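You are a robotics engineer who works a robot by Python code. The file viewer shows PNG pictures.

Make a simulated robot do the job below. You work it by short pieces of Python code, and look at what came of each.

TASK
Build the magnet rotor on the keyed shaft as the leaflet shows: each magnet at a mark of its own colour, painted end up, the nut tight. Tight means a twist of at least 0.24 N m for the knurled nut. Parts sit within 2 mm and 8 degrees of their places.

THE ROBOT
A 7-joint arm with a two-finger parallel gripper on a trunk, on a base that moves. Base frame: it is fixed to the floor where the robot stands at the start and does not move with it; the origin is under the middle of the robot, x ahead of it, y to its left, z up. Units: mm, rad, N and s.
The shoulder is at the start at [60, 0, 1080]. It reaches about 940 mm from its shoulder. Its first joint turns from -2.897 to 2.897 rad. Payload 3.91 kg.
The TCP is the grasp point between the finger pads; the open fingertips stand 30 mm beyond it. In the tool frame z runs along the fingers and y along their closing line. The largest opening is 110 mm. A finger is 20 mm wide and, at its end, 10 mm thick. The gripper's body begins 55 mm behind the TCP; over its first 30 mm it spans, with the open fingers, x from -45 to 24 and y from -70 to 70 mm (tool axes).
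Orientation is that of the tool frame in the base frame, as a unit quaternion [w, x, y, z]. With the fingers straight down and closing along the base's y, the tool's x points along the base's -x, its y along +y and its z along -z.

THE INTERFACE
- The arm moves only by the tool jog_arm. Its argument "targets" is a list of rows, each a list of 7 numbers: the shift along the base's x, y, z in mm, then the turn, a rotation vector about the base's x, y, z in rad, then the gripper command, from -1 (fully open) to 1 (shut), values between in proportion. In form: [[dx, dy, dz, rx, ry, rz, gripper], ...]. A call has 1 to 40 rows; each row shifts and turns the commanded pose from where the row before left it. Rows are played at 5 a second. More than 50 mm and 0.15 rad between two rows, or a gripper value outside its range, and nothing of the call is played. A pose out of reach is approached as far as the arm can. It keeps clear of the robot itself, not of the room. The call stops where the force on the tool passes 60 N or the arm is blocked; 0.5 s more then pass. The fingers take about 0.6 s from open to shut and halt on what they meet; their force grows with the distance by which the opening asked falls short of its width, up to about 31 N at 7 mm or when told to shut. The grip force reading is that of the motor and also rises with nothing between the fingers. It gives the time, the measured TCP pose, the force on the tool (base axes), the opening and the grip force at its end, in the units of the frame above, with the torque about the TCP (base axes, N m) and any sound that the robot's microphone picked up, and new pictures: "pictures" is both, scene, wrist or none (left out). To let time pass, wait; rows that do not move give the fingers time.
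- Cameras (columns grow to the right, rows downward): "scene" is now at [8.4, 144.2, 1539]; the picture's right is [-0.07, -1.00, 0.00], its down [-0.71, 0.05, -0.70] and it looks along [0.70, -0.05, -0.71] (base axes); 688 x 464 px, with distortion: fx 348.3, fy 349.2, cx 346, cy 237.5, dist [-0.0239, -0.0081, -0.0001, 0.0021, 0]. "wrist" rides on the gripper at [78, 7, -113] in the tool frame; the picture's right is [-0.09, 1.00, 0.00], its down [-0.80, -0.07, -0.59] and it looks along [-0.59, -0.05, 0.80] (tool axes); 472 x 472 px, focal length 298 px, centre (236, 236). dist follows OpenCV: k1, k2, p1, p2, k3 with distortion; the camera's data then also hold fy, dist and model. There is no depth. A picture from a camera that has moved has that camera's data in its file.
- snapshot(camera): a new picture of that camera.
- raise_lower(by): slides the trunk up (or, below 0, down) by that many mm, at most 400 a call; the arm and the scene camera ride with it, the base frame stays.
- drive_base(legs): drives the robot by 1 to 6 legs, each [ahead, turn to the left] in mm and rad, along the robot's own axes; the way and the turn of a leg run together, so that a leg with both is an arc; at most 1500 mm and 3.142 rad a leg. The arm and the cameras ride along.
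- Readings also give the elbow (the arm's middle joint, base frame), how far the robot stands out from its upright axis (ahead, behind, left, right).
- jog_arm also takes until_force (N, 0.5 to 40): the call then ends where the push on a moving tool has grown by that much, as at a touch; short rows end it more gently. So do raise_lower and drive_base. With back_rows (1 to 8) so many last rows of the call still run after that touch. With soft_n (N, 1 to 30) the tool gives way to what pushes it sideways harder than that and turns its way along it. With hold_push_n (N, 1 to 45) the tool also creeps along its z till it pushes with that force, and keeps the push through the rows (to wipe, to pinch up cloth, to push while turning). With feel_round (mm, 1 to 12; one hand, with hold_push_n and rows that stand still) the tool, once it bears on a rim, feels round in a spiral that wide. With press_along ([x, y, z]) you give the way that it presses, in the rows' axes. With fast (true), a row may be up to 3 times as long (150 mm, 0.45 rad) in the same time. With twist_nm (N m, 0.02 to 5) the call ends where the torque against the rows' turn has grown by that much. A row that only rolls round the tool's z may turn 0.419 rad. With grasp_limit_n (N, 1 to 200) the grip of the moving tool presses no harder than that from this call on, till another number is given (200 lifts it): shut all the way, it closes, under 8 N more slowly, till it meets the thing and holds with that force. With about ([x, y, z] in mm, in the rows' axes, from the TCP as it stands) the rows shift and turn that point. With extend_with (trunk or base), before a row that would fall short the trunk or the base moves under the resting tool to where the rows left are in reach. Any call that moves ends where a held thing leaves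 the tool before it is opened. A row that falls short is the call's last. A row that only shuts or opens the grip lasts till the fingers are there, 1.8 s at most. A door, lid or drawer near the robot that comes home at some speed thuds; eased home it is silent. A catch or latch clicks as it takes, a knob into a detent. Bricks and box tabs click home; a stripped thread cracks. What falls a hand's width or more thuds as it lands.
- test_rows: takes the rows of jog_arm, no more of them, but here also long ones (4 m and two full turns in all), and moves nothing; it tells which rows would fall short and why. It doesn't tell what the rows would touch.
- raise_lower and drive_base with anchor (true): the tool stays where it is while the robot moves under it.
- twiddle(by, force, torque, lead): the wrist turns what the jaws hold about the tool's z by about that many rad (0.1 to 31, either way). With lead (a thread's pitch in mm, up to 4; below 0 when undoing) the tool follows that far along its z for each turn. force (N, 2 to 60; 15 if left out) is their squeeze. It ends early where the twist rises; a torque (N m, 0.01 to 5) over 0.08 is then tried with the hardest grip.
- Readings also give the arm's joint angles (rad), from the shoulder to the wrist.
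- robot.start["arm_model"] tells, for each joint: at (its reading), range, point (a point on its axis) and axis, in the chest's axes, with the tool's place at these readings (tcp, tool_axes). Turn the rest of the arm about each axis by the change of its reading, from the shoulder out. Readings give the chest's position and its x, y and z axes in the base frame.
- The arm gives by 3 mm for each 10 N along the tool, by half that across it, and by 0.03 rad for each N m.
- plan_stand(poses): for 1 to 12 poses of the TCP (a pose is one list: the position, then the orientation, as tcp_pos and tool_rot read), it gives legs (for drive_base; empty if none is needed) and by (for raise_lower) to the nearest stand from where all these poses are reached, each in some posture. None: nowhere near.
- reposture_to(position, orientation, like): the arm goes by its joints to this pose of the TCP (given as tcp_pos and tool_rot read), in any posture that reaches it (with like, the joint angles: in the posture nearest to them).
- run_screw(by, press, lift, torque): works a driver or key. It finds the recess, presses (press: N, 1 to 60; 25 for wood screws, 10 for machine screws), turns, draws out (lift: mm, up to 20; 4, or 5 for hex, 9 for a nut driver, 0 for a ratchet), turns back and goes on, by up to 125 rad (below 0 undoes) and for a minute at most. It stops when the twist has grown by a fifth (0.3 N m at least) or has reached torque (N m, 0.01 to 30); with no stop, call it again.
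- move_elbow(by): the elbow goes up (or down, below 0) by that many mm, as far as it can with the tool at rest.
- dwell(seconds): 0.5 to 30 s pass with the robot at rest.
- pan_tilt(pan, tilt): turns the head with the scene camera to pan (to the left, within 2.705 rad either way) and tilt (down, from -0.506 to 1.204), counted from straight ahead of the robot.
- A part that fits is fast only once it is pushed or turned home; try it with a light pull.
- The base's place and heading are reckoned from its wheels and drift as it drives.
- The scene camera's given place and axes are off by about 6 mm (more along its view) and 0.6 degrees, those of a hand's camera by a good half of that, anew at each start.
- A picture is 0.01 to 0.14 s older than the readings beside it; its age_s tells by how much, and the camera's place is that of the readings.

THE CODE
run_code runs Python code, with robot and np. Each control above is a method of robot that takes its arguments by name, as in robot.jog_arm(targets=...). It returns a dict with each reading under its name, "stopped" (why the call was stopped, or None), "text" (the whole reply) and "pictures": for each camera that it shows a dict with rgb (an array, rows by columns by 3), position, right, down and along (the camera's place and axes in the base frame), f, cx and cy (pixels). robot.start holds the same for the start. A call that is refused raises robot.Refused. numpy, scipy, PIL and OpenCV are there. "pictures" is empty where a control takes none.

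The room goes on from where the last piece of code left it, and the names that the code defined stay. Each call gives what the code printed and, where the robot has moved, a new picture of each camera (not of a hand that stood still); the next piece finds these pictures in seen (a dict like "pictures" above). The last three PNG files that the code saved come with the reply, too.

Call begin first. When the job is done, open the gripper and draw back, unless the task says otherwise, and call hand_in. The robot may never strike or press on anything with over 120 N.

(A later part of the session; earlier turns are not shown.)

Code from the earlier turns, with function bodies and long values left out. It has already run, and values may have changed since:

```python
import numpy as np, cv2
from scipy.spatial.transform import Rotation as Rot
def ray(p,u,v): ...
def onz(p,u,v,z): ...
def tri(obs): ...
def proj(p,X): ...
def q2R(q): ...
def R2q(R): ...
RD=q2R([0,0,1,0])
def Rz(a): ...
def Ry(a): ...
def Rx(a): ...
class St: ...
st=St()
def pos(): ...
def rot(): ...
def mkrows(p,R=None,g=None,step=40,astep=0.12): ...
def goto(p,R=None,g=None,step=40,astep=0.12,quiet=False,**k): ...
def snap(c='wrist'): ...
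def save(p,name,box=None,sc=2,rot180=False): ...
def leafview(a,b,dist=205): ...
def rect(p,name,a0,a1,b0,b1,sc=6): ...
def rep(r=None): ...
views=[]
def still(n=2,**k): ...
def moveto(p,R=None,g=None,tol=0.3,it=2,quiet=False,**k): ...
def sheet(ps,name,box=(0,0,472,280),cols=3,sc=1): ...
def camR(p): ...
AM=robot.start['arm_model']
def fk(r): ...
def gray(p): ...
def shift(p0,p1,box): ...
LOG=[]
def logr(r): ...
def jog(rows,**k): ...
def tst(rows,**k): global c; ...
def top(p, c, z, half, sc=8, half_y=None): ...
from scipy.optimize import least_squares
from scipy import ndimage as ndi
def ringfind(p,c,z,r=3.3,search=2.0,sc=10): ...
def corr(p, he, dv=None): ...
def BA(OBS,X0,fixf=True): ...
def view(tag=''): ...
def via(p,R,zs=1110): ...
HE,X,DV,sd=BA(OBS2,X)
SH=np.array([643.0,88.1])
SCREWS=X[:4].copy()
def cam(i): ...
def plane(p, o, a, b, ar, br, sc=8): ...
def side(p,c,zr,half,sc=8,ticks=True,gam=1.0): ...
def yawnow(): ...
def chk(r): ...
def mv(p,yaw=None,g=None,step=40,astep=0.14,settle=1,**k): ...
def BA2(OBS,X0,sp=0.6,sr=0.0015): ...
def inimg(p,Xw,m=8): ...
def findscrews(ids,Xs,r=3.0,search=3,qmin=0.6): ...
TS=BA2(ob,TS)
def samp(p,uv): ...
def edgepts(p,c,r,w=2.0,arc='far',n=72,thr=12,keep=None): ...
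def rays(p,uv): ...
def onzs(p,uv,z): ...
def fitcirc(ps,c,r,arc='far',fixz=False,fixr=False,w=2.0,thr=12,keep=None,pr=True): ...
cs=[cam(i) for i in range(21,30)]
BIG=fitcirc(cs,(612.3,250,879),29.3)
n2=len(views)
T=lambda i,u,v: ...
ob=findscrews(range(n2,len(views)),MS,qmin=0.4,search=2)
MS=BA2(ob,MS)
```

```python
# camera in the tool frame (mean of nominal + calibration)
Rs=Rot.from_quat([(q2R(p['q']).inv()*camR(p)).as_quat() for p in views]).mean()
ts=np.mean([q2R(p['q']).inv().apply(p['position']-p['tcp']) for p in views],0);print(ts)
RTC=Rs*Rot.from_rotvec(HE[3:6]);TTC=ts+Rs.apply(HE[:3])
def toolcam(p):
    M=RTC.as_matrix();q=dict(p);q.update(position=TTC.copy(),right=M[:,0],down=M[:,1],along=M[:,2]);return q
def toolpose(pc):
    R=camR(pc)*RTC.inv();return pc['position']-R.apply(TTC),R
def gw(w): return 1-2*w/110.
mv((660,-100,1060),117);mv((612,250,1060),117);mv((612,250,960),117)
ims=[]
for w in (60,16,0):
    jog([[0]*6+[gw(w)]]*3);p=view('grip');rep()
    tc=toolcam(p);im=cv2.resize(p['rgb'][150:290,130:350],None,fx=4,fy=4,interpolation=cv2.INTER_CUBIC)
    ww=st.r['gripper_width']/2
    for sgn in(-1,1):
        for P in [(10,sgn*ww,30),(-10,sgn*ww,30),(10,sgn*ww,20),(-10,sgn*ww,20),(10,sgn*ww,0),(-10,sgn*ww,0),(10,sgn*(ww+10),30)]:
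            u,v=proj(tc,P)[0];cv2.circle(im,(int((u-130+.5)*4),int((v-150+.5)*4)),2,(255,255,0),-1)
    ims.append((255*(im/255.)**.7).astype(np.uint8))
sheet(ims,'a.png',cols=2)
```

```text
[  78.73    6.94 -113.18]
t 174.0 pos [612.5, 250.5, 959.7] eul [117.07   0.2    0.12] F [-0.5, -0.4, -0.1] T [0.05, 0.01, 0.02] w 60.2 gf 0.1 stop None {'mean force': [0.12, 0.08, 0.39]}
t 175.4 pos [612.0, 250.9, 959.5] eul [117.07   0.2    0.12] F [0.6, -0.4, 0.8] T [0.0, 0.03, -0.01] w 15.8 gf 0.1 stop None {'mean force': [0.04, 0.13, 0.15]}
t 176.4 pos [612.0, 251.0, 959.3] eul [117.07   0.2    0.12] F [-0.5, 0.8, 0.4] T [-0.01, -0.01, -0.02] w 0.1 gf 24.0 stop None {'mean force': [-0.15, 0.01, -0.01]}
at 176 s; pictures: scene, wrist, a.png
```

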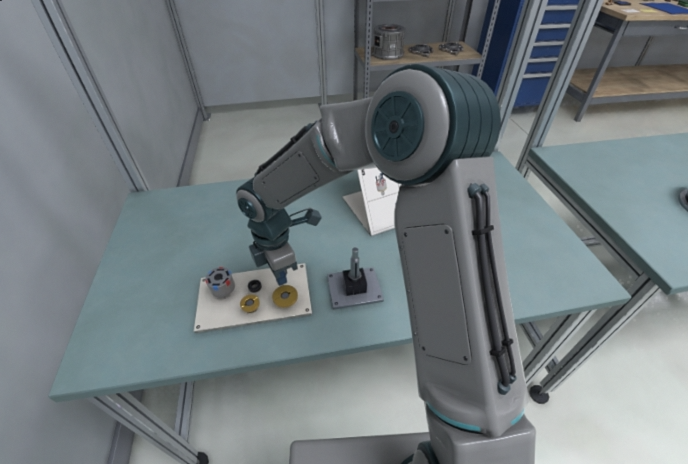

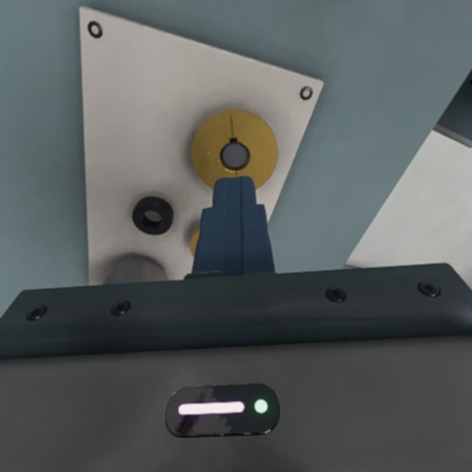

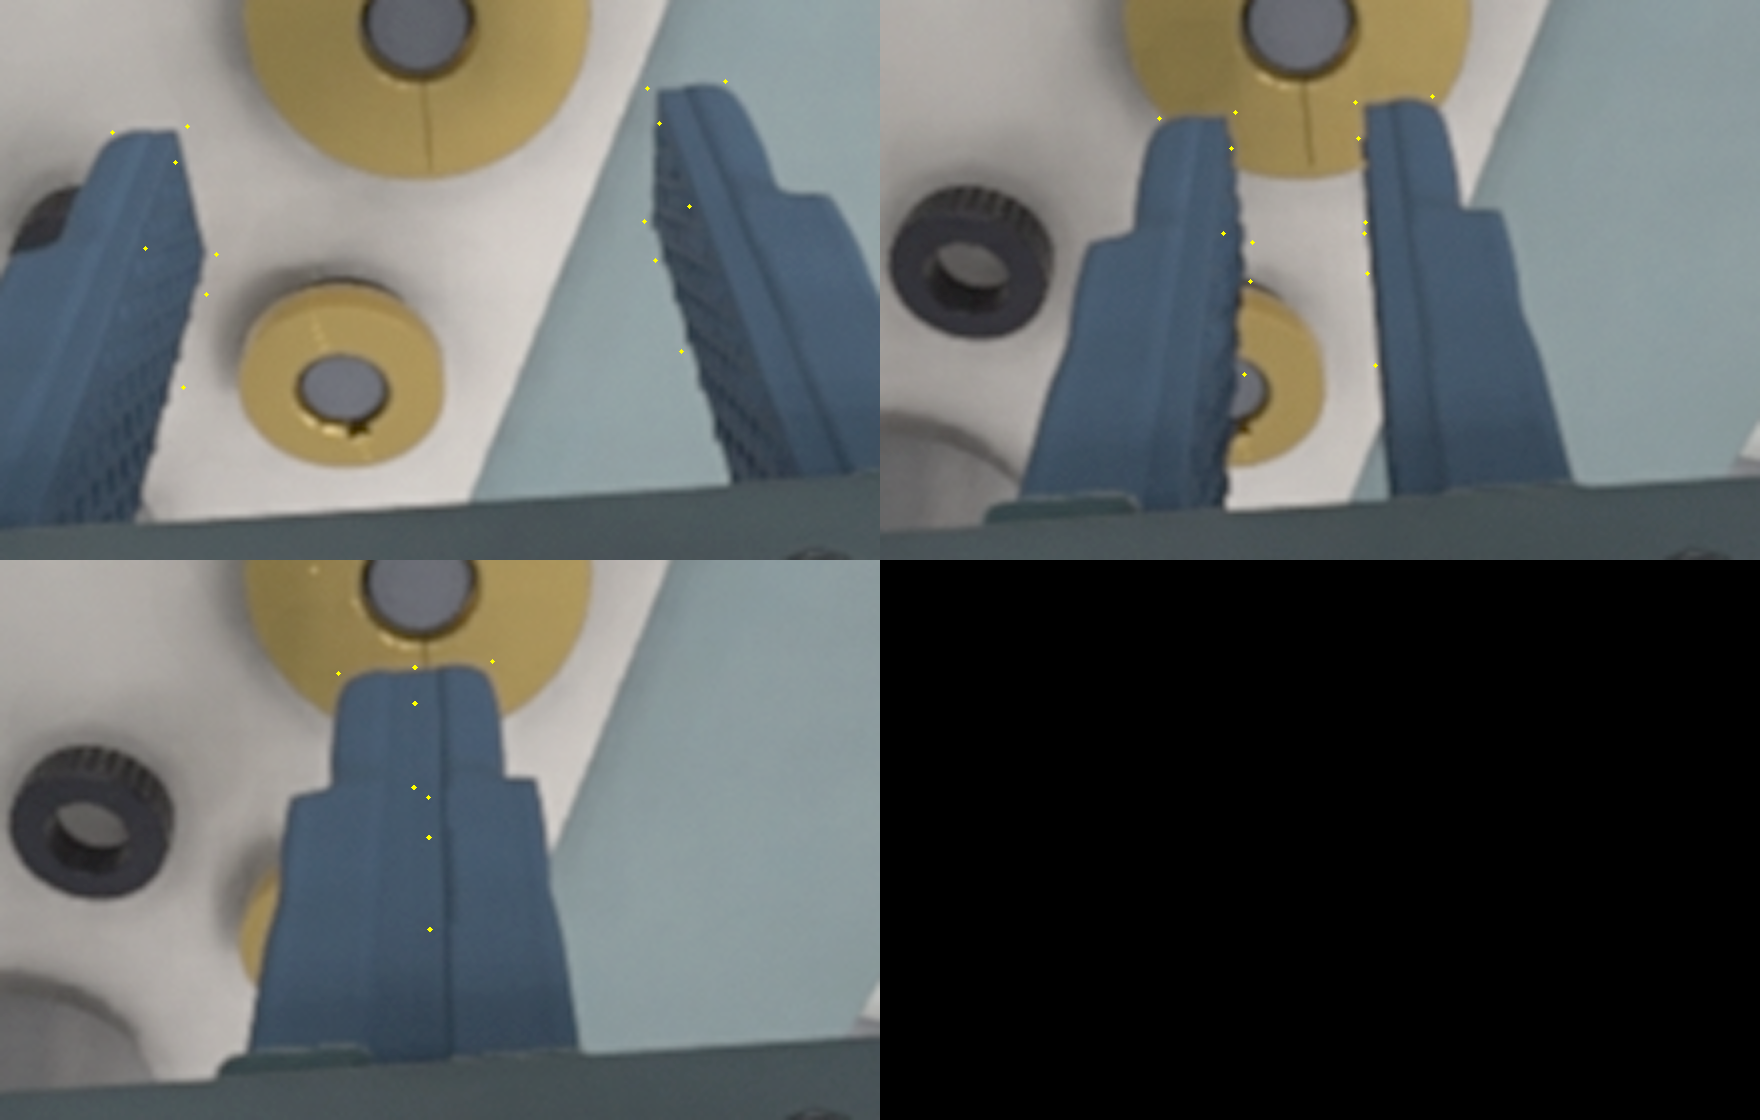

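```python
AX=np.array(AM['axis'],float);PT=np.array(AM['point'],float);AT=np.array(AM['at']);RT0=Rot.from_matrix(np.array(AM['tool_axes']).T)
DQ=np.radians(0.1)
def fkp(L,x):
    Q=np.array([l['joint angles'] for l in L]);Q=np.round(Q/DQ)*DQ-AT
    R=Rot.identity(len(L));t=np.zeros((len(L),3))
    for i in range(7):
        a=AX[i]+x[i*6:i*6+3]*0.002;a=a/np.linalg.norm(a);c=PT[i]+x[i*6+3:i*6+6]*2
        Ri=Rot.from_rotvec(np.outer(Q[:,i],a));t=t+R.apply(c-Ri.apply(c));R=R*Ri
    P=R.apply(np.array(AM['tcp'])+x[42:45]*2)+t;R=R*Rot.from_rotvec(x[45:48]*.002)*RT0
    Cx=Rot.from_matrix(np.array([np.array(l['chest axes']).T for l in L]))
    return Cx.apply(P)+np.array([l['chest position'] for l in L]),Cx*R
def fitkin():
    global KX
    L=[l for l in LOG if np.linalg.norm(l['force'])<2.5]
    P0=np.array([l['tcp_pos'] for l in L]);R0=Rot.from_quat([np.roll(l['tool_rot'],-1) for l in L])
    def res(x):
        P,R=fkp(L,x);return np.concatenate([((P-P0)/0.6).ravel(),((R*R0.inv()).as_rotvec()/0.002).ravel(),x])
    s=least_squares(res,np.zeros(48));KX=s.x
    P,R=fkp(L,KX);print(len(L),'res',(P-P0).std(0),np.degrees((R*R0.inv()).as_rotvec().std(0)))
fitkin()
print(np.array([l['chest position'] for l in LOG[:20]]).T);print(np.array([np.array(l['chest axes'])[[0,0,1],[1,2,2]]*1000 for l in LOG[:20]]).T)
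print(np.array([np.array(l['joint angles'])/DQ for l in LOG[:3]]))
```

```text
91 res [0.98 0.73 0.68] [0.08 0.06 0.08]
[[ 130.6  130.5  130.6  130.6  130.6  130.5  130.5  130.6  130.7  130.6  130.5  130.6  130.5  130.6  130.6  130.6  130.6  130.6  130.5  130.6]
 [  -0.    -0.    -0.    -0.    -0.    -0.    -0.    -0.    -0.    -0.    -0.    -0.    -0.    -0.    -0.    -0.    -0.    -0.    -0.    -0. ]
 [1079.4 1079.4 1079.4 1079.4 1079.4 1079.4 1079.4 1079.4 1079.4 1079.4 1079.4 1079.4 1079.4 1079.4 1079.4 1079.3 1079.4 1079.3 1079.4 1079.4]]
[[-1.6 -1.6 -1.6 -1.6 -1.6 -1.6 -1.6 -1.6 -1.6 -1.6 -1.6 -1.6 -1.6 -1.6 -1.6 -1.6 -1.6 -1.6 -1.6 -1.6]
 [-0.1  0.  -0.1 -0.1 -0.1  0.   0.  -0.1 -0.2 -0.1  0.  -0.1  0.  -0.1 -0.2 -0.1 -0.1 -0.1  0.  -0.1]
 [-0.1 -0.1 -0.1 -0.1 -0.1 -0.1 -0.1 -0.1 -0.1 -0.1 -0.1 -0.1 -0.1 -0.1 -0.1 -0.1 -0.1 -0.1 -0.1 -0.1]]
[[   6.88  155.27  143.81 1069.14  -49.85  579.83  161.  ]
 [   6.88  155.84  143.81 1070.29  -49.85  578.11  162.15]
 [   6.88  156.99  143.24 1070.29  -50.99  575.82  162.15]]
at 176 s; pictures: none, as the robot has not moved
```

```python
P,R=fkp(LOG,KX)
E=P-np.array([l['tcp_pos'] for l in LOG])
for k in range(3): print(np.round(E[:,k],1).tolist())
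for i in list(range(11,30)):
    p=views[i];l={'joint angles':p['j'],'chest position':p['chest'],'chest axes':p['chestax']}
    t,Rr=toolpose(cam(i));t0,_=toolpose(corr(p,HE));f,Rf=fkp([l],KX)
    print(i,'tcp-true',p['tcp']-t,'cam-true',t0-t,'fk-true',f[0]-t)
```

```text
[-1.6, -1.5, -0.5, -0.7, 0.1, -1.4, -0.0, -1.2, -0.7, -0.8, -0.8, -0.8, 0.2, -1.4, -0.8, -1.1, -0.7, -1.2, 0.2, -0.7, -1.0, -0.0, 0.6, 0.1, -0.3, -0.7, -0.1, -1.0, -1.2, 0.3, -2.1, -0.5, -1.0, -1.2, 1.7, 1.4, -0.3, 0.7, -0.8, 1.3, -0.9, -0.4, 0.1, -0.5, 0.7, -1.1, -0.5, -0.7, -0.6, 0.6, 0.3, 0.1, -1.0, -0.5, 0.7, 0.7, 0.7, 1.2, 2.1, 2.1, 0.1, 0.5, 0.5, 0.1, 1.5, 1.2, -1.1, -1.1, -0.3, 1.0, -0.2, 0.1, -0.7, 2.4, 0.5, -0.5, 1.6, 0.3, 0.9, 1.8, 0.1, -0.0, 1.0, 0.9, -0.4, 2.4, 1.2, 0.7, 0.2, 0.5, 1.2]
[1.0, 1.1, -0.6, -0.7, 0.0, 0.7, -0.2, -0.2, 0.6, 0.7, -1.2, -0.2, 1.0, -0.4, -0.3, -0.5, -0.4, -0.1, 1.2, 0.1, 1.2, 0.9, -0.6, -0.4, -0.6, 0.7, 0.1, 0.8, 0.0, -0.8, 1.0, -0.5, 0.7, 1.0, 0.4, 0.6, 0.9, 0.1, 1.2, -0.0, -0.6, -0.5, -0.7, -0.4, -1.5, 0.5, -0.2, 0.1, -1.1, -1.8, 0.1, -0.2, -2.0, 0.0, -0.4, -0.3, -0.5, 0.9, -0.8, -0.8, 1.3, 0.0, -0.0, 0.9, -0.1, 0.4, 0.0, -0.0, 0.1, 0.6, -1.2, -1.0, 1.4, -1.0, 0.4, -1.1, 0.3, -0.4, 0.9, 0.7, -0.1, -0.3, -0.2, -0.7, 0.0, 0.6, 1.0, -0.3, 0.2, -0.2, -0.1]
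[-0.2, -0.1, -0.2, -0.3, 0.3, 0.9, 0.7, 0.9, 0.2, 0.1, -0.0, -0.6, -0.5, -1.7, -0.1, -0.7, -0.6, 0.0, 1.1, 0.0, 0.9, 0.7, 0.7, 0.7, 0.0, -1.2, 0.4, 0.8, 0.0, -0.6, 0.3, 0.0, 0.0, 1.1, 0.5, 0.5, 0.3, 0.4, 1.0, -0.2, -1.2, -0.7, -0.1, -0.8, 0.5, -1.5, -1.2, -0.7, 0.2, -0.6, -0.5, -0.7, -0.1, -0.1, -0.3, -0.4, -0.2, -0.3, 0.1, 0.1, -1.3, -1.1, -0.9, 0.5, 0.8, 0.8, 1.4, 1.0, 0.8, -0.3, -0.2, -0.6, -0.8, 0.5, -1.2, 0.3, -0.2, -0.9, 1.5, 0.2, 0.5, 0.4, 0.0, 0.6, 0.5, 1.1, 0.2, -0.1, -0.0, -0.6, 0.1]
11 tcp-true [-0.79  0.24 -0.13] cam-true [0.73 0.08 0.12] fk-true [-1.08 -0.36 -0.09]
12 tcp-true [ 0.87 -0.1  -0.38] cam-true [ 0.47  0.11 -0.03] fk-true [-0.35 -0.09 -0.34]
13 tcp-true [0.56 1.12 0.22] cam-true [-0.55 -0.49 -0.23] fk-true [0.11 0.61 0.26]
14 tcp-true [ 0.48  0.42 -0.22] cam-true [-0.15 -0.29 -0.04] fk-true [1.88 1.07 0.24]
15 tcp-true [-1.25 -0.09  0.01] cam-true [-0.32  0.21 -0.61] fk-true [ 0.02 -0.12 -0.23]
16 tcp-true [ 0.11  0.21 -1.1 ] cam-true [0.62 0.15 0.46] fk-true [-0.35 -0.14 -1.86]
17 tcp-true [ 0.96 -0.1  -0.36] cam-true [-0.02  0.48  0.13] fk-true [ 0.26 -0.04 -1.04]
18 tcp-true [ 0.2  -0.59 -0.69] cam-true [0.52 0.34 0.52] fk-true [ 0.31 -0.82 -1.44]
19 tcp-true [-1.    0.15 -0.36] cam-true [ 0.4   0.3  -0.22] fk-true [-0.27 -0.2  -0.76]
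20 tcp-true [-0.24  0.94  0.08] cam-true [-0.12  0.18 -0.07] fk-true [1.85 0.12 0.2 ]
21 tcp-true [ 0.65  0.23 -0.12] cam-true [-0.63  0.47  0.87] fk-true [ 1.18  0.18 -0.99]
22 tcp-true [-0.39  0.47 -0.11] cam-true [0.26 0.39 0.21] fk-true [0.78 0.83 0.69]
23 tcp-true [ 1.27  0.54 -0.69] cam-true [ 0.31 -0.02 -0.07] fk-true [0.18 0.54 0.3 ]
24 tcp-true [ 0.96 -0.17 -0.37] cam-true [0.29 0.28 0.46] fk-true [ 0.63 -0.09  0.43]
25 tcp-true [ 0.47  1.02 -0.48] cam-true [-0.28 -0.66 -0.12] fk-true [ 0.26 -0.22 -0.73]
26 tcp-true [0.78 1.05 0.09] cam-true [ 0.37  0.31 -0.16] fk-true [ 0.09  2.41 -0.75]
27 tcp-true [ 0.23 -0.77  0.9 ] cam-true [ 0.08 -0.57  0.27] fk-true [ 0.69 -0.34 -0.29]
28 tcp-true [-0.84 -1.14  0.06] cam-true [-0.55 -0.67 -0.87] fk-true [ 0.73 -0.88 -0.18]
29 tcp-true [ 0.12 -0.08 -0.71] cam-true [-0.04  0.27 -0.68] fk-true [0.9  0.75 0.73]
at 176 s; pictures: none, as the robot has not moved
```

```python
LM=np.vstack([SCREWS,TS])
def look(tag='',use=True,pr=True):
    p=view(tag);i=len(views)-1
    pc=corr(p,HE);t0,R0=toolpose(pc)
    f,Rf=fkp([st.r],KX)
    t=(t0/.45**2+pos()/.65**2+f[0]/.8**2)/(1/.45**2+1/.65**2+1/.8**2)
    R=Rot.from_quat([R0.as_quat(),Rf[0].as_quat(),rot().as_quat()]).mean([2,1,1])
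    dv0=np.r_[t+R.apply(TTC)-pc['position'],(R*R0.inv()).as_rotvec()]
    DV[i]=dv0;n=0
    if use:
        ob=findscrews([i],LM,search=2,qmin=0.72);n=len(ob)
        if ob:
            def res(d):
                c=corr(p,HE,d);return np.concatenate([(proj(c,LM[k])[0]-uv)/0.2 for _,k,uv in ob]+[(d[:3]-dv0[:3])/0.4,(d[3:]-dv0[3:])/0.001])
            DV[i]=least_squares(res,dv0,loss='soft_l1',x_scale='jac').x
    c=cam(i);c['i']=i;t,R=toolpose(c);c['t']=t;c['R']=R;c['eul']=(R*RD.inv()).as_euler('ZYX',degrees=True)
    if pr: print('look',i,'tool',t,'ZYX',c['eul'],'screws',n)
    return c
def fine(p,yaw=None,tol=0.5,it=3,gain=0.7,use=True):
    p=np.array(p,float)
    for k in range(it+1):
        c=look(use=use,pr=False);e=p-c['t']
        y=yawnow() if yaw is None else yaw
        er=(Rz(y)*RD*c['R'].inv()).as_rotvec()
        if k==it or (np.linalg.norm(e[:2])<tol and abs(e[2])<2*tol and np.linalg.norm(er)<0.004): break
        gk=1.0 if np.linalg.norm(e)>2 else gain
        chk(jog([list(e*gk)+list(er*(1 if np.linalg.norm(er)>0.006 else .6))+[st.g],[0]*6+[st.g]]))
    print('fine',c['i'],'tool',c['t'],'err',-e,'ZYX',c['eul'],'its',k)
    return c
def polar(p,c,r0,r1,a0,a1,da=0.25):
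    a=np.radians(np.arange(a0,a1,da));r=np.arange(r0,r1,0.25)
    P=np.array(c)+np.stack([np.outer(np.cos(a),r),np.outer(np.sin(a),r),np.zeros((len(a),len(r)))],-1)
    return np.degrees(a),samp(p,proj(p,P.reshape(-1,3)).reshape(len(a),len(r),2))
def seam(p,c,r0,r1,a,w=10):
    A,I=polar(p,c,r0,r1,a-w,a+w);v=I.mean((1,2));d=abs(v-np.polyval(np.polyfit(A[np.r_[:12,-12:0]],v[np.r_[:12,-12:0]],1),A));d=np.clip(d-0.4*d.max(),0,None)
    return round(float((A*d).sum()/d.sum()),2)
jog([[0]*6+[gw(78)]]*3)
c=look()
for pc in (c,cam(26),cam(27),cam(23),cam(24)):
    print(seam(pc,BIG[:3],15,26,-63),seam(pc,BIG[:3],13,26,117))
mv((BIG[0],BIG[1],925),116.9);c=fine((BIG[0],BIG[1],925),116.9)
mv((c['t'][0],c['t'][1],903.5),116.9,step=8,until_force=5);c=fine((BIG[0],BIG[1],903.5),116.9);rep()
save(c,'a.png',box=(86,90,386,290),sc=4)
```

```text
look 39 tool [612.5  250.42 960.11] ZYX [116.88  -0.09   0.24] screws 2
-62.57 116.32
-63.56 117.33
-63.28 117.13
-62.84 116.07
-63.27 117.26
fine 43 tool [612.72 250.47 924.09] err [ 0.26  0.41 -0.91] ZYX [116.83   0.19  -0.17] its 3
fine 47 tool [612.86 249.64 903.06] err [ 0.4  -0.42 -0.44] ZYX [116.88   0.18  -0.14] its 3
t 182.8 pos [613.3, 250.6, 904.1] eul [116.91  -0.29  -0.18] F [0.5, 0.7, 0.3] T [0.01, 0.01, -0.02] w 77.9 gf 0.1 stop None {}
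at 183 s; pictures: scene, wrist, a.png
```

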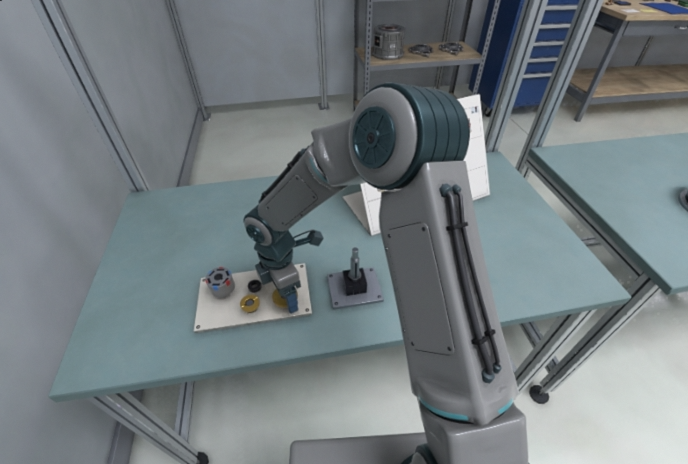

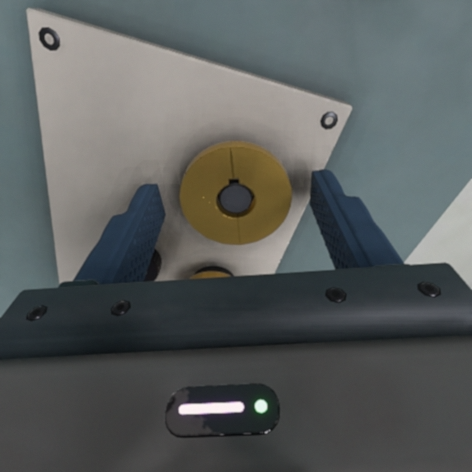

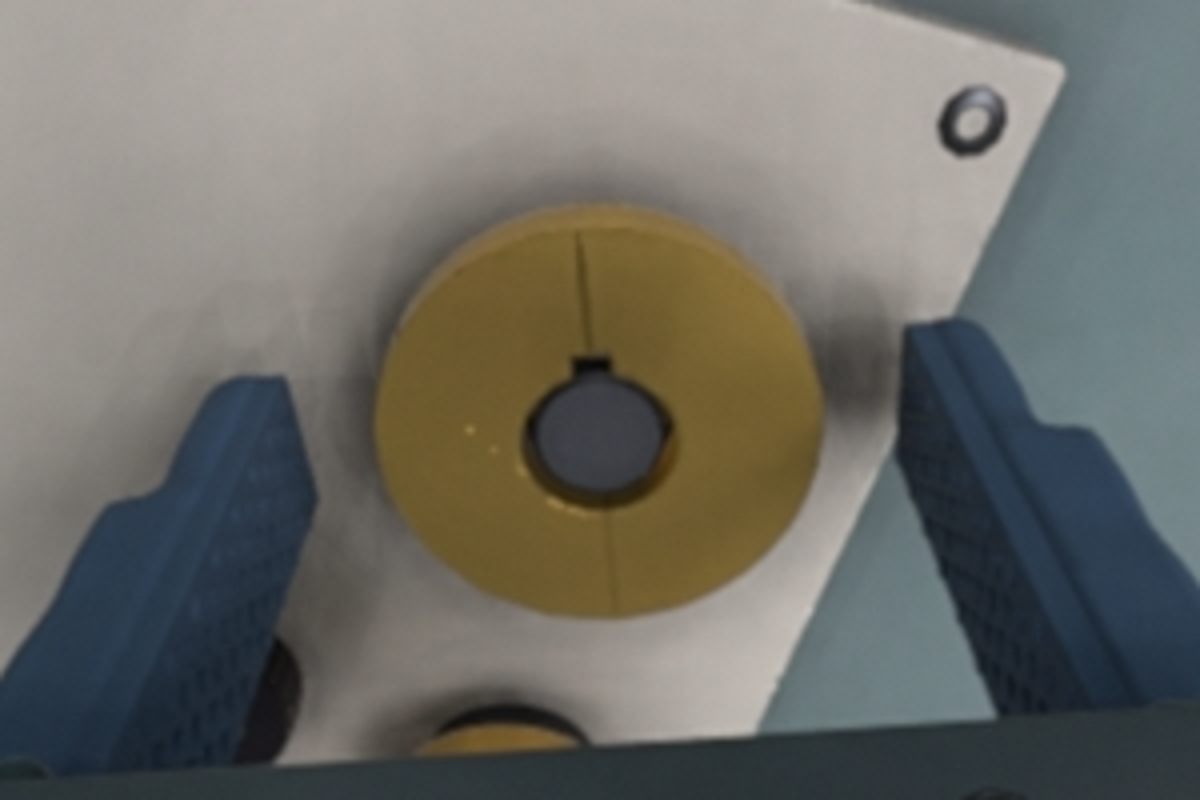

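```python
def grip(w,n=2,**k):
    r=jog([[0]*6+[gw(w)]]*n,**k);return r
def lift(dz,step=5,**k):
    n=int(np.ceil(abs(dz)/step));return jog([[0,0,dz/n,0,0,0,st.g]]*n,**k)
grip(64);grip(56);rep();grip(0,3);rep()
cg=look()
chk(lift(16,4));rep();chk(lift(40,20));still(3);rep()
c=look();tc=toolcam(c)
zt=cg['t'][2]-879.6
def flipcam(tc):
    # tool frame turned so that z is up (x'=-x, z'=-z): same as base at yaw 0
    q=dict(tc);F=np.array([-1,1,-1.])
    for k in('position','right','down','along'): q[k]=tc[k]*F
    return q
hc=flipcam(tc)
x=fitcirc([hc],(0,0,-zt),29.05,fixz=True,keep=lambda d:abs(d[:,1])<0.9)
print(seam(hc,x[:3],15,26,180),seam(hc,x[:3],13,26,0))
save(top(hc,(0,0),-zt,40,sc=12),'a.png',sc=1)
```

```text
t 184.4 pos [612.8, 250.9, 904.3] eul [116.91  -0.29  -0.18] F [0.2, 0.7, 0.3] T [-0.03, 0.0, -0.01] w 56.2 gf 0.5 stop None {'mean force': [-0.3, -0.1, 0.49]}
t 185.4 pos [612.9, 250.9, 904.3] eul [116.91  -0.29  -0.18] F [-0.7, -0.3, 0.4] T [-0.03, 0.05, 0.0] w 55.7 gf 30.7 stop None {'mean force': [-0.18, -0.45, 0.36]}
look 48 tool [612.41 250.01 903.31] ZYX [116.87   0.2   -0.09] screws 2
t 186.5 pos [613.4, 250.9, 920.6] eul [116.91  -0.14  -0.22] F [-1.0, 0.5, -1.2] T [0.03, 0.02, 0.0] w 55.7 gf 29.9 stop None {}
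t 188.0 pos [613.7, 250.8, 960.6] eul [116.91  -0.29  -0.18] F [-0.3, 0.1, -1.2] T [0.0, -0.01, 0.01] w 55.7 gf 30.1 stop None {'mean force': [-0.22, 0.15, -1.49]}
look 49 tool [612.91 249.72 960.19] ZYX [116.86   0.25  -0.12] screws 2
circ [  0.75  -0.12 -23.71  29.24] n 27 med 0.08
180.0 -0.16
at 188 s; pictures: scene, wrist, a.png
```

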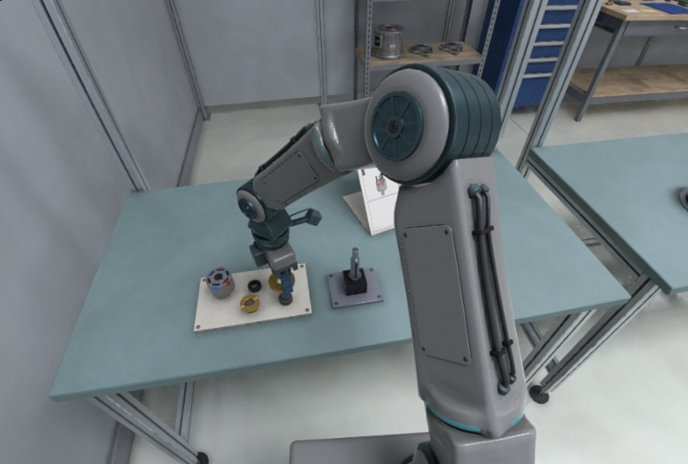

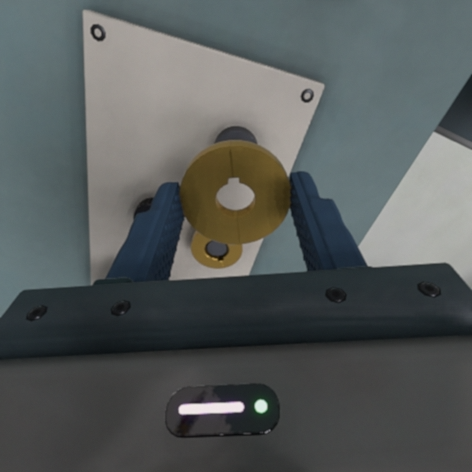

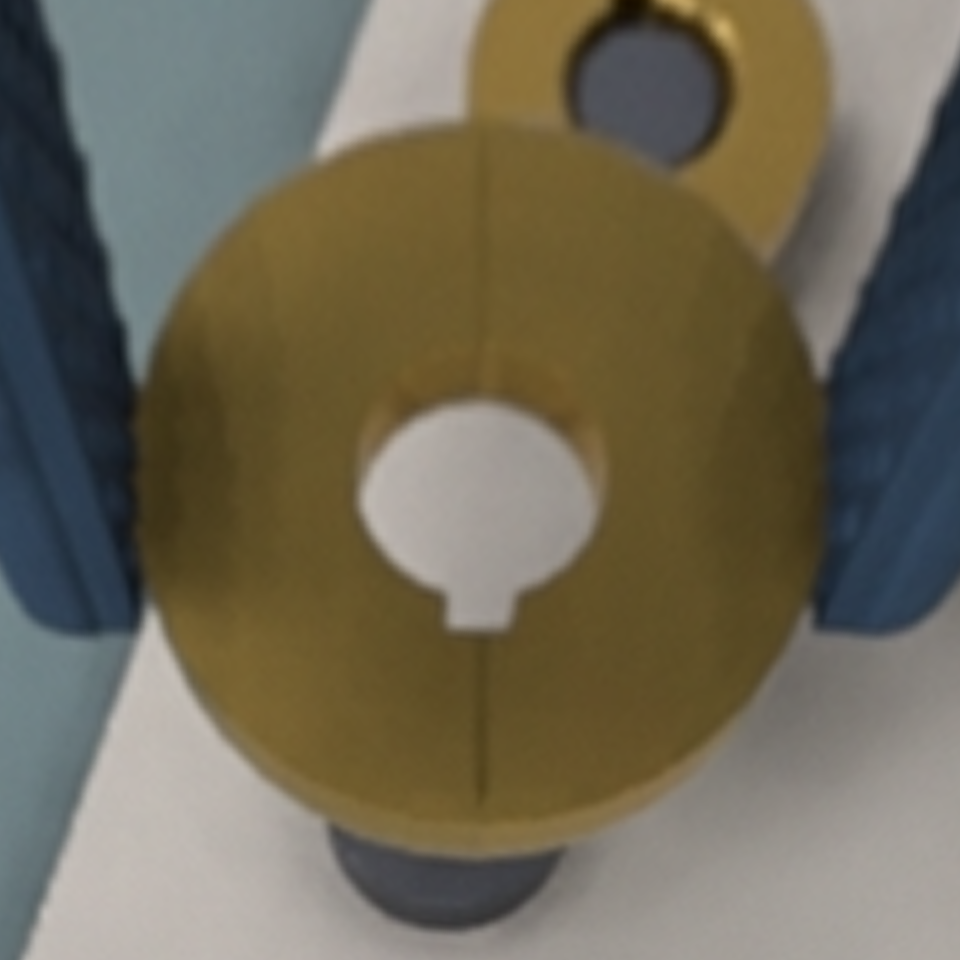

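```python
KEY=6.9
mv((612,250,1050),116.9)
tgt=SH-Rz(KEY).apply([0.5,-0.1,0])[:2]
mv((*tgt,1050),KEY);mv((*tgt,1030),KEY);c=fine((*tgt,1030),KEY,it=2)
r=lift(-28,4,until_force=3);rep()
c=look()
save(c,'a.png',box=(86,70,386,290),sc=4)
```

```text
t 190.3 pos [616.7, 227.7, 1048.3] eul [101.45   0.    -0.  ] F [0.4, 0.5, -0.2] T [0.0, 0.0, 0.03] w 0.0 gf 22.6 stop stopped in row 4: the held thing left the tool; the commanded pose is now the measured one {'heard': 'thud', 'stopped in row 4': 'the held thing left the tool; the commanded pose is now the measured one'}
Traceback (most recent call last):
  File "code34", line 5, in <module>
    mv((*tgt,1050),KEY);mv((*tgt,1030),KEY);c=fine((*tgt,1030),KEY,it=2)
    ~~^^^^^^^^^^^^^^^^^
  File "code23", line 19, in mv
    m=min(40,len(rows));r=jog(rows[:m],**k);st.yaw+=np.degrees(sum(w[5] for w in rows[:m]));rows=rows[m:];chk(r)
                                                                                                          ~~~^^^
  File "code23", line 9, in chk
    if r['stopped'] or any('reach' in k for k in r): rep(); raise RuntimeError('short/stopped')
                                                            ^^^^^^^^^^^^^^^^^^^^^^^^^^^^^^^^^^^
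RuntimeError: short/stopped
at 190 s; pictures: scene, wrist
```

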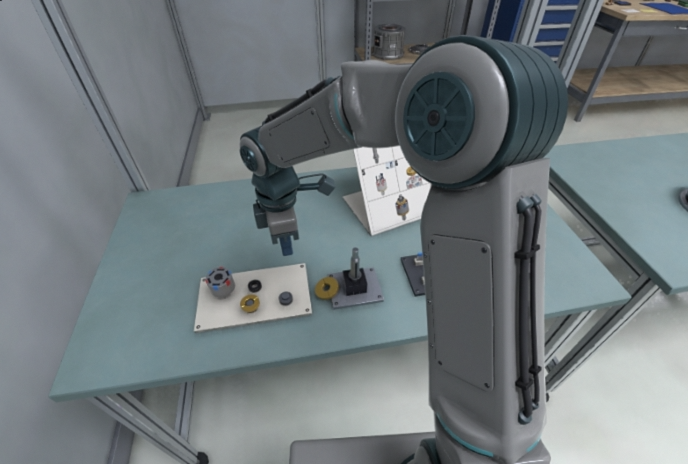

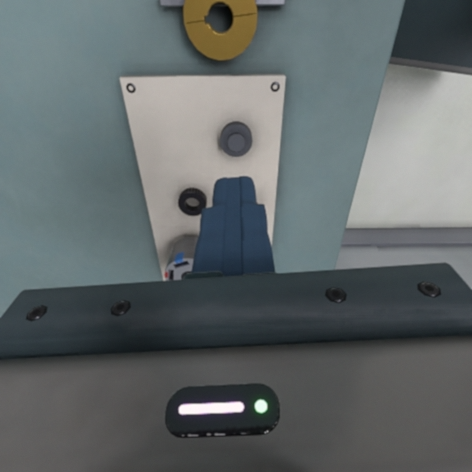

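```python
yawnow()
grip(110,3)
mv((630,215,1030),90);A1=look()
mv((640,190,1030),0);mv((650,175,1030),0);A2=look()
mv((590,175,1030),0);A3=look()
mv((625,190,1030),-70);A4=look()
sheet([A1,A2,A3,A4],'a.png',cols=2,sc=1.5)
sheet([top(a,(620,160),862,60,sc=5) for a in (A1,A2,A3,A4)],'b.png',cols=2)
```

```text
look 50 tool [ 628.98  214.47 1028.62] ZYX [89.89  0.02  0.02] screws 3
look 51 tool [ 650.16  174.46 1030.41] ZYX [-0.03  0.02 -0.01] screws 5
look 52 tool [ 590.97  176.41 1030.36] ZYX [-0.04 -0.06 -0.07] screws 5
look 53 tool [ 623.61  189.44 1025.84] ZYX [-69.9   -0.22  -0.05] screws 6
at 200 s; pictures: scene, wrist, a.png, b.png
```

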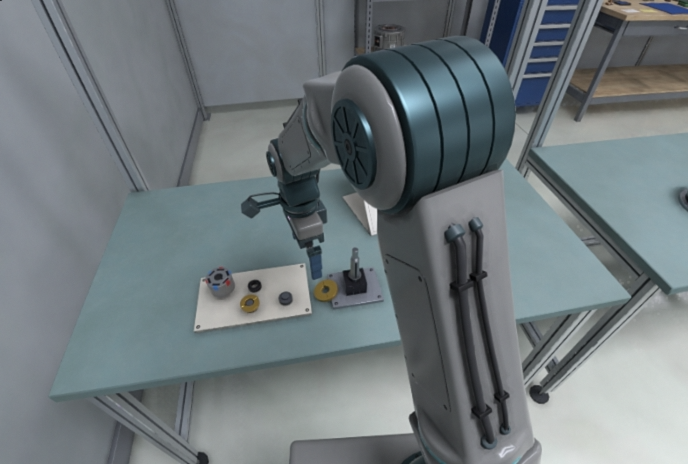

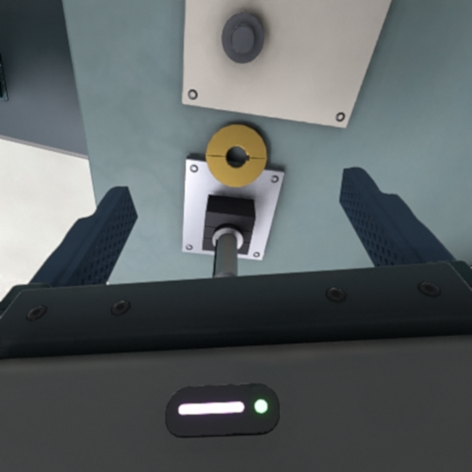

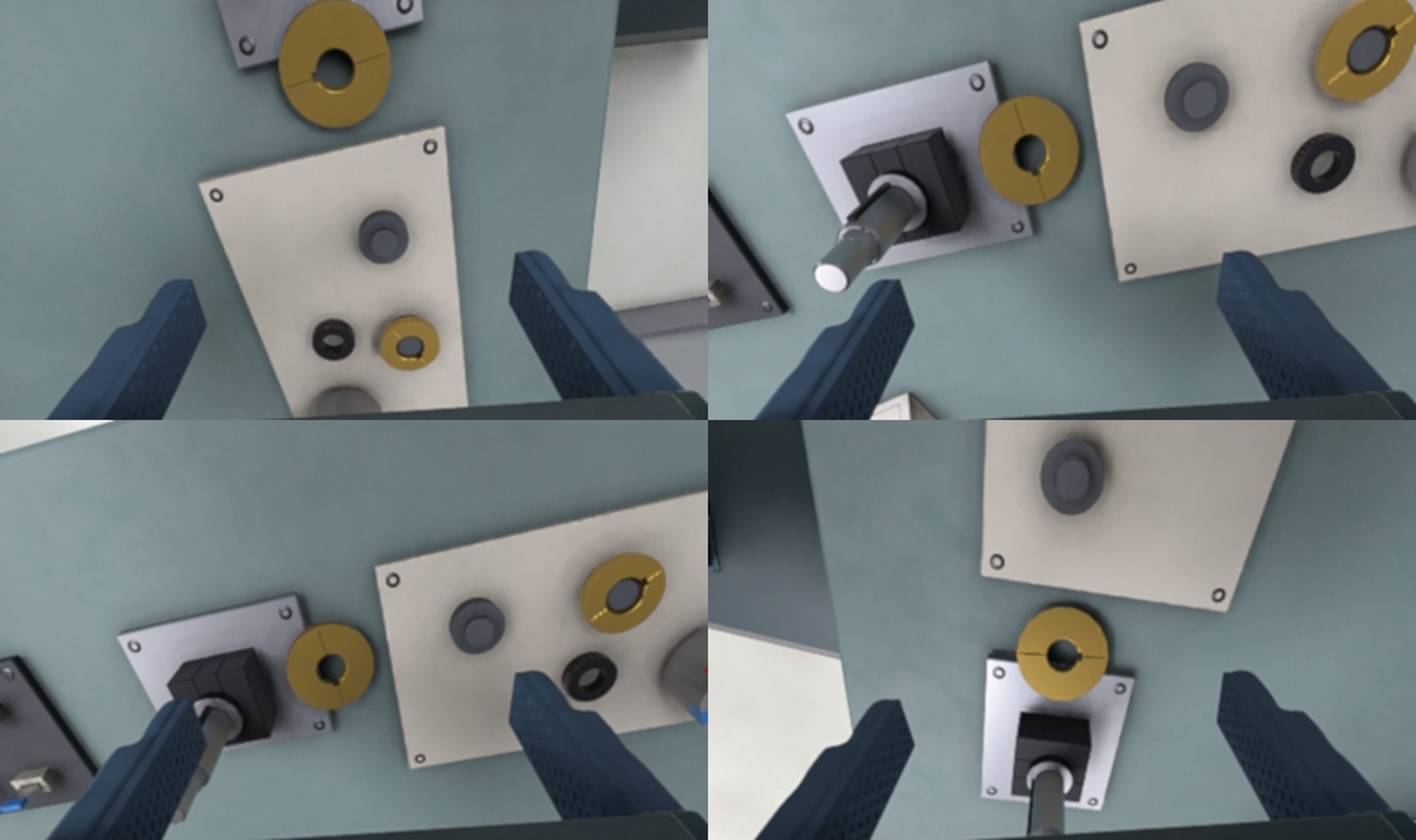

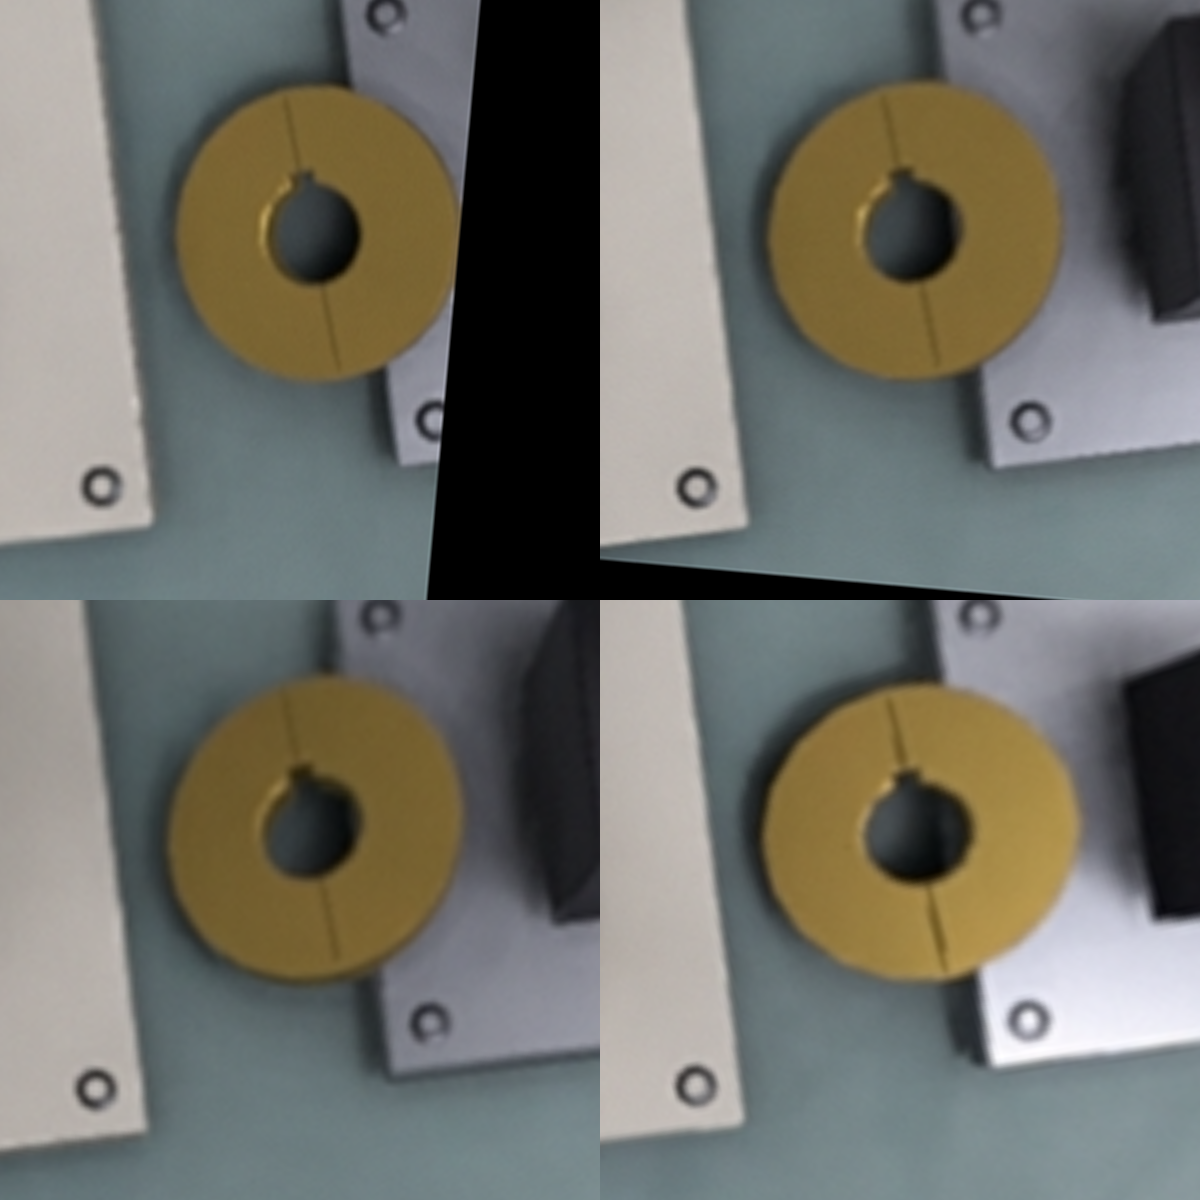

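```python
def Rtilt(a,b): return Rot.from_rotvec([a,b,0])
def camin(p,c,R):
    q=dict(p);Ri=R.inv();q['position']=Ri.apply(p['position']-np.array(c))
    for k in('right','down','along'): q[k]=Ri.apply(p[k])
    return q
def fittilt(ps,c,r,ab=(0,0),w=2.5):
    x=np.array([*c,*ab],float)
    for it in range(4):
        E=[(p,edgepts(camin(p,x[:3],Rtilt(*x[3:5])),(0,0,0),r,w if it<2 else 1.2,'far')) for p in ps]
        def res(y): return np.concatenate([np.linalg.norm(onzs(camin(p,y[:3],Rtilt(*y[3:5])),uv,0)[:,:2],axis=1)-r for p,uv in E])
        s=least_squares(res,x,loss='cauchy',f_scale=0.15,x_scale=[1,1,1,.03,.03]);x=s.x
    print('tilt circ',x[:3],np.degrees(x[3:]),'med',np.median(abs(s.fun)),len(s.fun));return x
D=fittilt([A1,A2,A3,A4],(633.5,157,866),29.08,(-0.2,0))
RDk=Rtilt(*D[3:])
print([ (seam(camin(a,D[:3],RDk),(0,0,0),15,26,11),seam(camin(a,D[:3],RDk),(0,0,0),13,26,191)) for a in (A1,A2,A3,A4)])
def enh(im,k=3):
    g=im.astype(np.float32).mean(2);b=cv2.GaussianBlur(g,(0,0),15);return np.repeat(np.clip(128+(g-b)*k,0,255).astype(np.uint8)[...,None],3,2)
old=[top(camin(cam(i),BIG[:3],Rz(-63.1)),(0,0),0,32,sc=5.5) for i in (26,27,39,47,21,24,25,11)]
new=[top(camin(a,D[:3],RDk*Rz(11)),(0,0),0,32,sc=5.5) for a in (A1,A2,A3,A4)]
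sheet(old+new,'a.png',cols=4);sheet([enh(i,5) for i in old+new],'b.png',cols=4)
```

```text
tilt circ [632.81 158.05 864.53] [-16.69  -4.65] med 0.1785097310222845 155
[(8.76, 193.04), (11.07, 191.74), (11.04, 191.76), (10.54, 193.47)]
at 200 s; pictures: a.png, b.png
```

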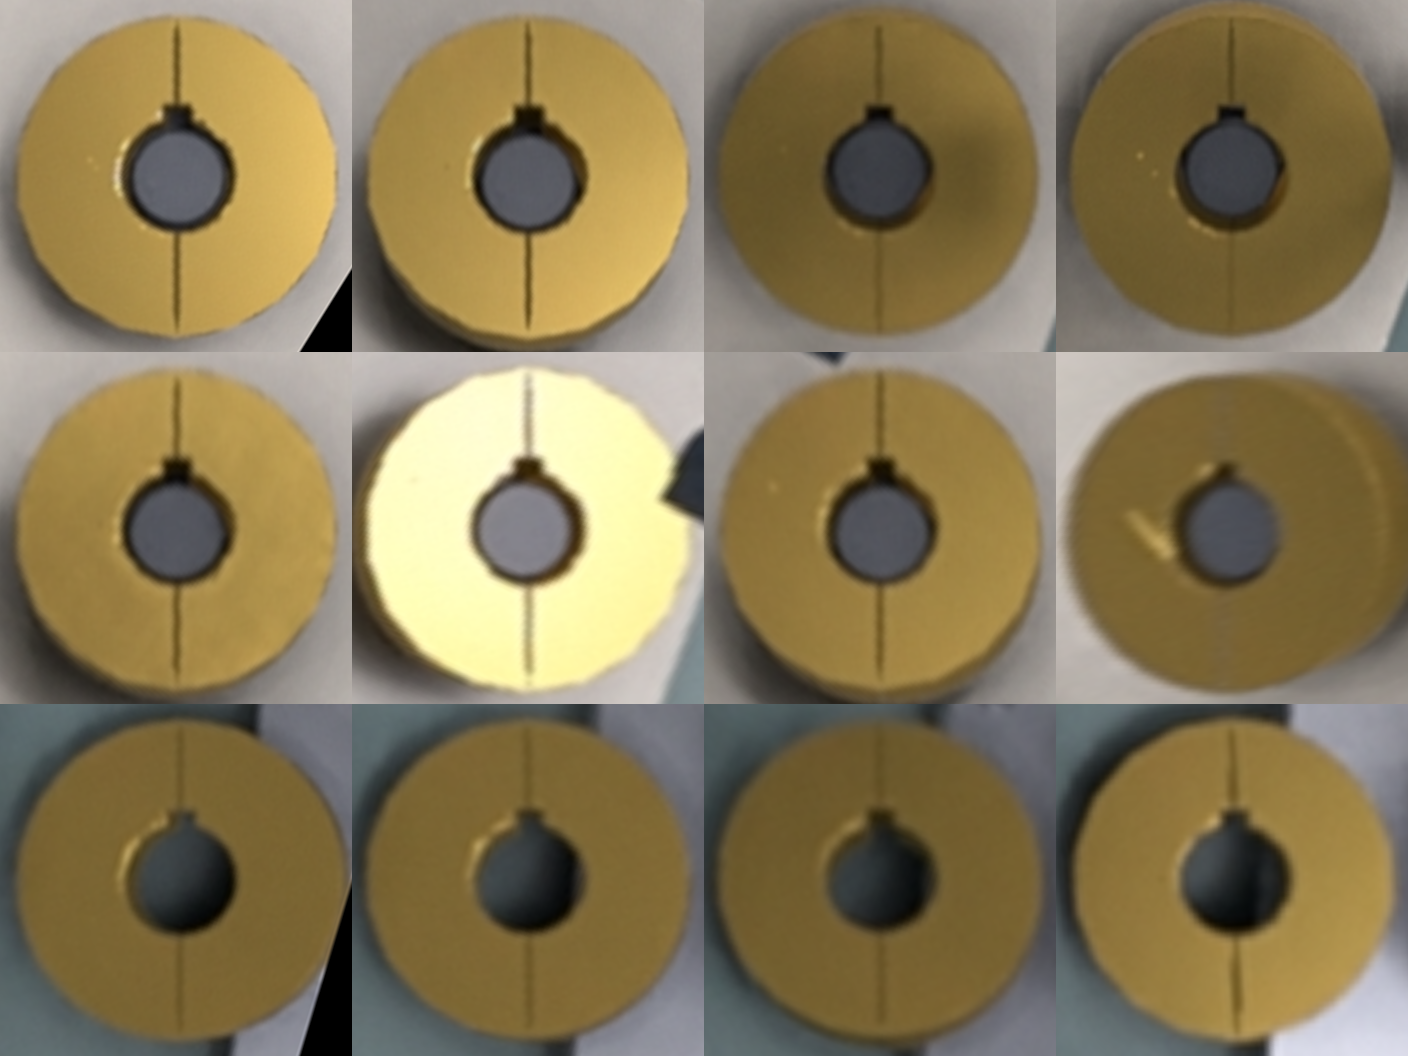

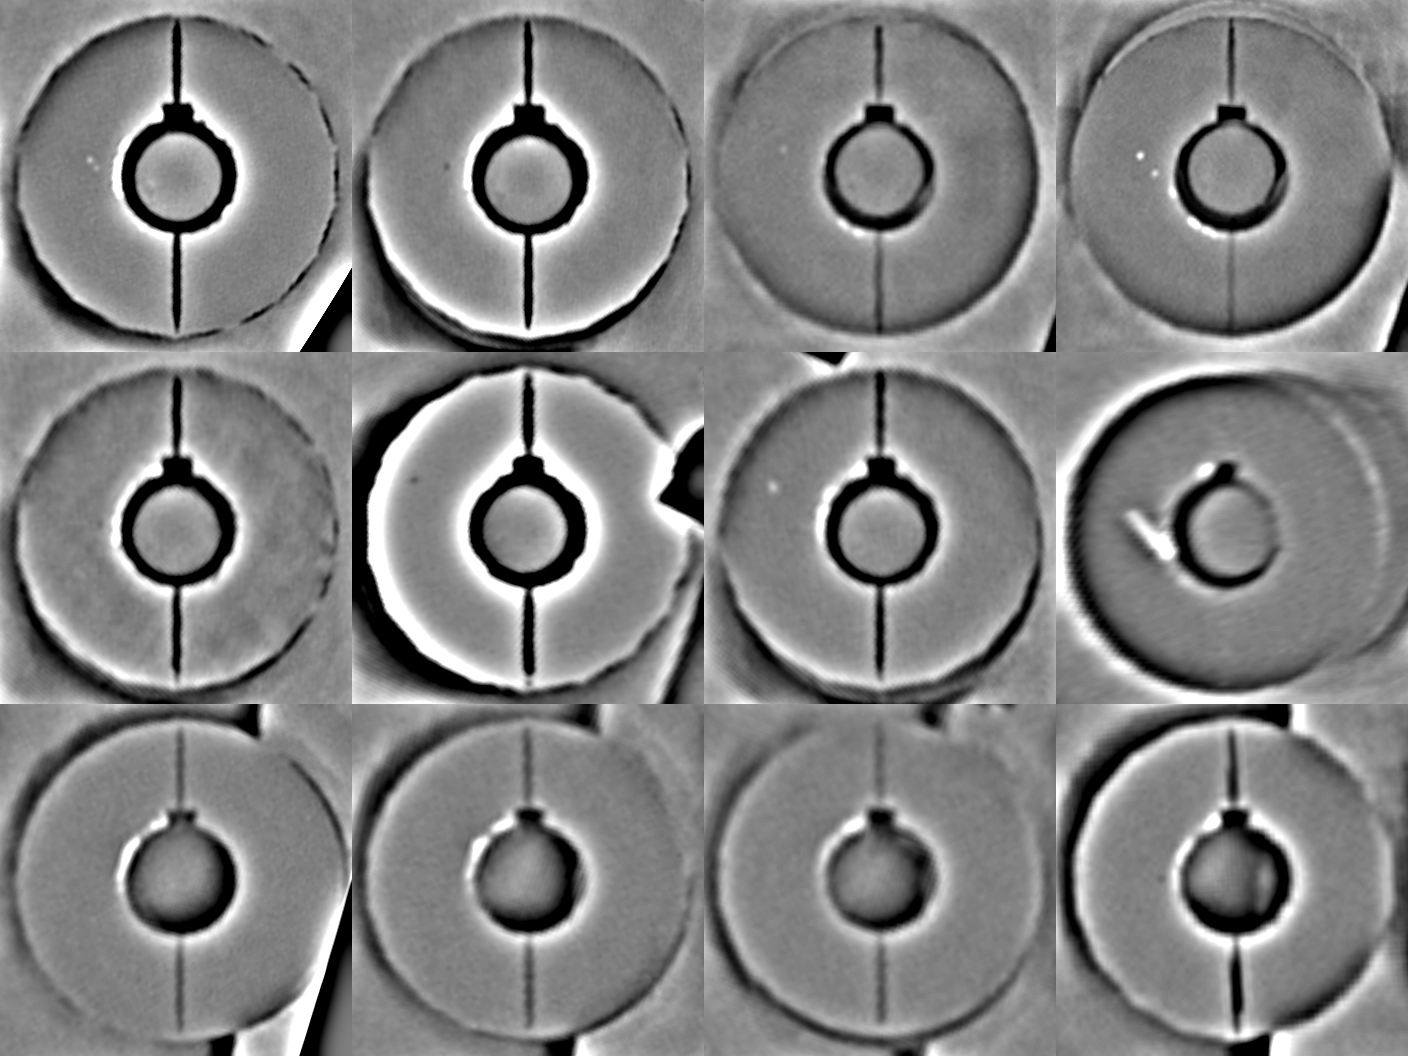

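```python
ims=[cv2.resize(views[i]['rgb'][130:260,150:320],None,fx=4,fy=4,interpolation=cv2.INTER_CUBIC) for i in (47,48,49)]
ims=[(255*(i/255.)**.6).astype(np.uint8) for i in ims]
for i in (47,48,49):
    hc=flipcam(toolcam(views[i]));fitcirc([hc],(0,0,-23.7),29.05,fixz=True,keep=lambda d:abs(d[:,1])<0.8,fixr=True)
    fitcirc([hc],(0,0,-31.7),29.05,fixz=True,arc='near',keep=lambda d:abs(d[:,1])<0.7,fixr=True)
sheet(ims,'a.png',cols=2)
e=Rz(6.9).apply([1,0,0]);n_=Rz(6.9).apply([0,1,0])
sheet([plane(cam(19),np.r_[SH,0]+n_*59,-e,[0,0,1],(-60,60),(835,875),sc=10),plane(cam(15),np.r_[SH,0]+n_*59,-e,[0,0,1],(-60,60),(835,875),sc=10)],'b.png',cols=1)
```

```text
circ [  1.4    0.15 -23.7   29.05] n 23 med 0.036
circ [  0.91  -0.32 -31.7   29.05] n 19 med 0.064
circ [  0.91   0.04 -23.7   29.05] n 23 med 0.051
circ [  0.52  -0.47 -31.7   29.05] n 19 med 0.062
circ [  0.94  -0.09 -23.7   29.05] n 23 med 0.091
circ [  0.29   0.27 -31.7   29.05] n 19 med 0.082
at 200 s; pictures: a.png, b.png
```

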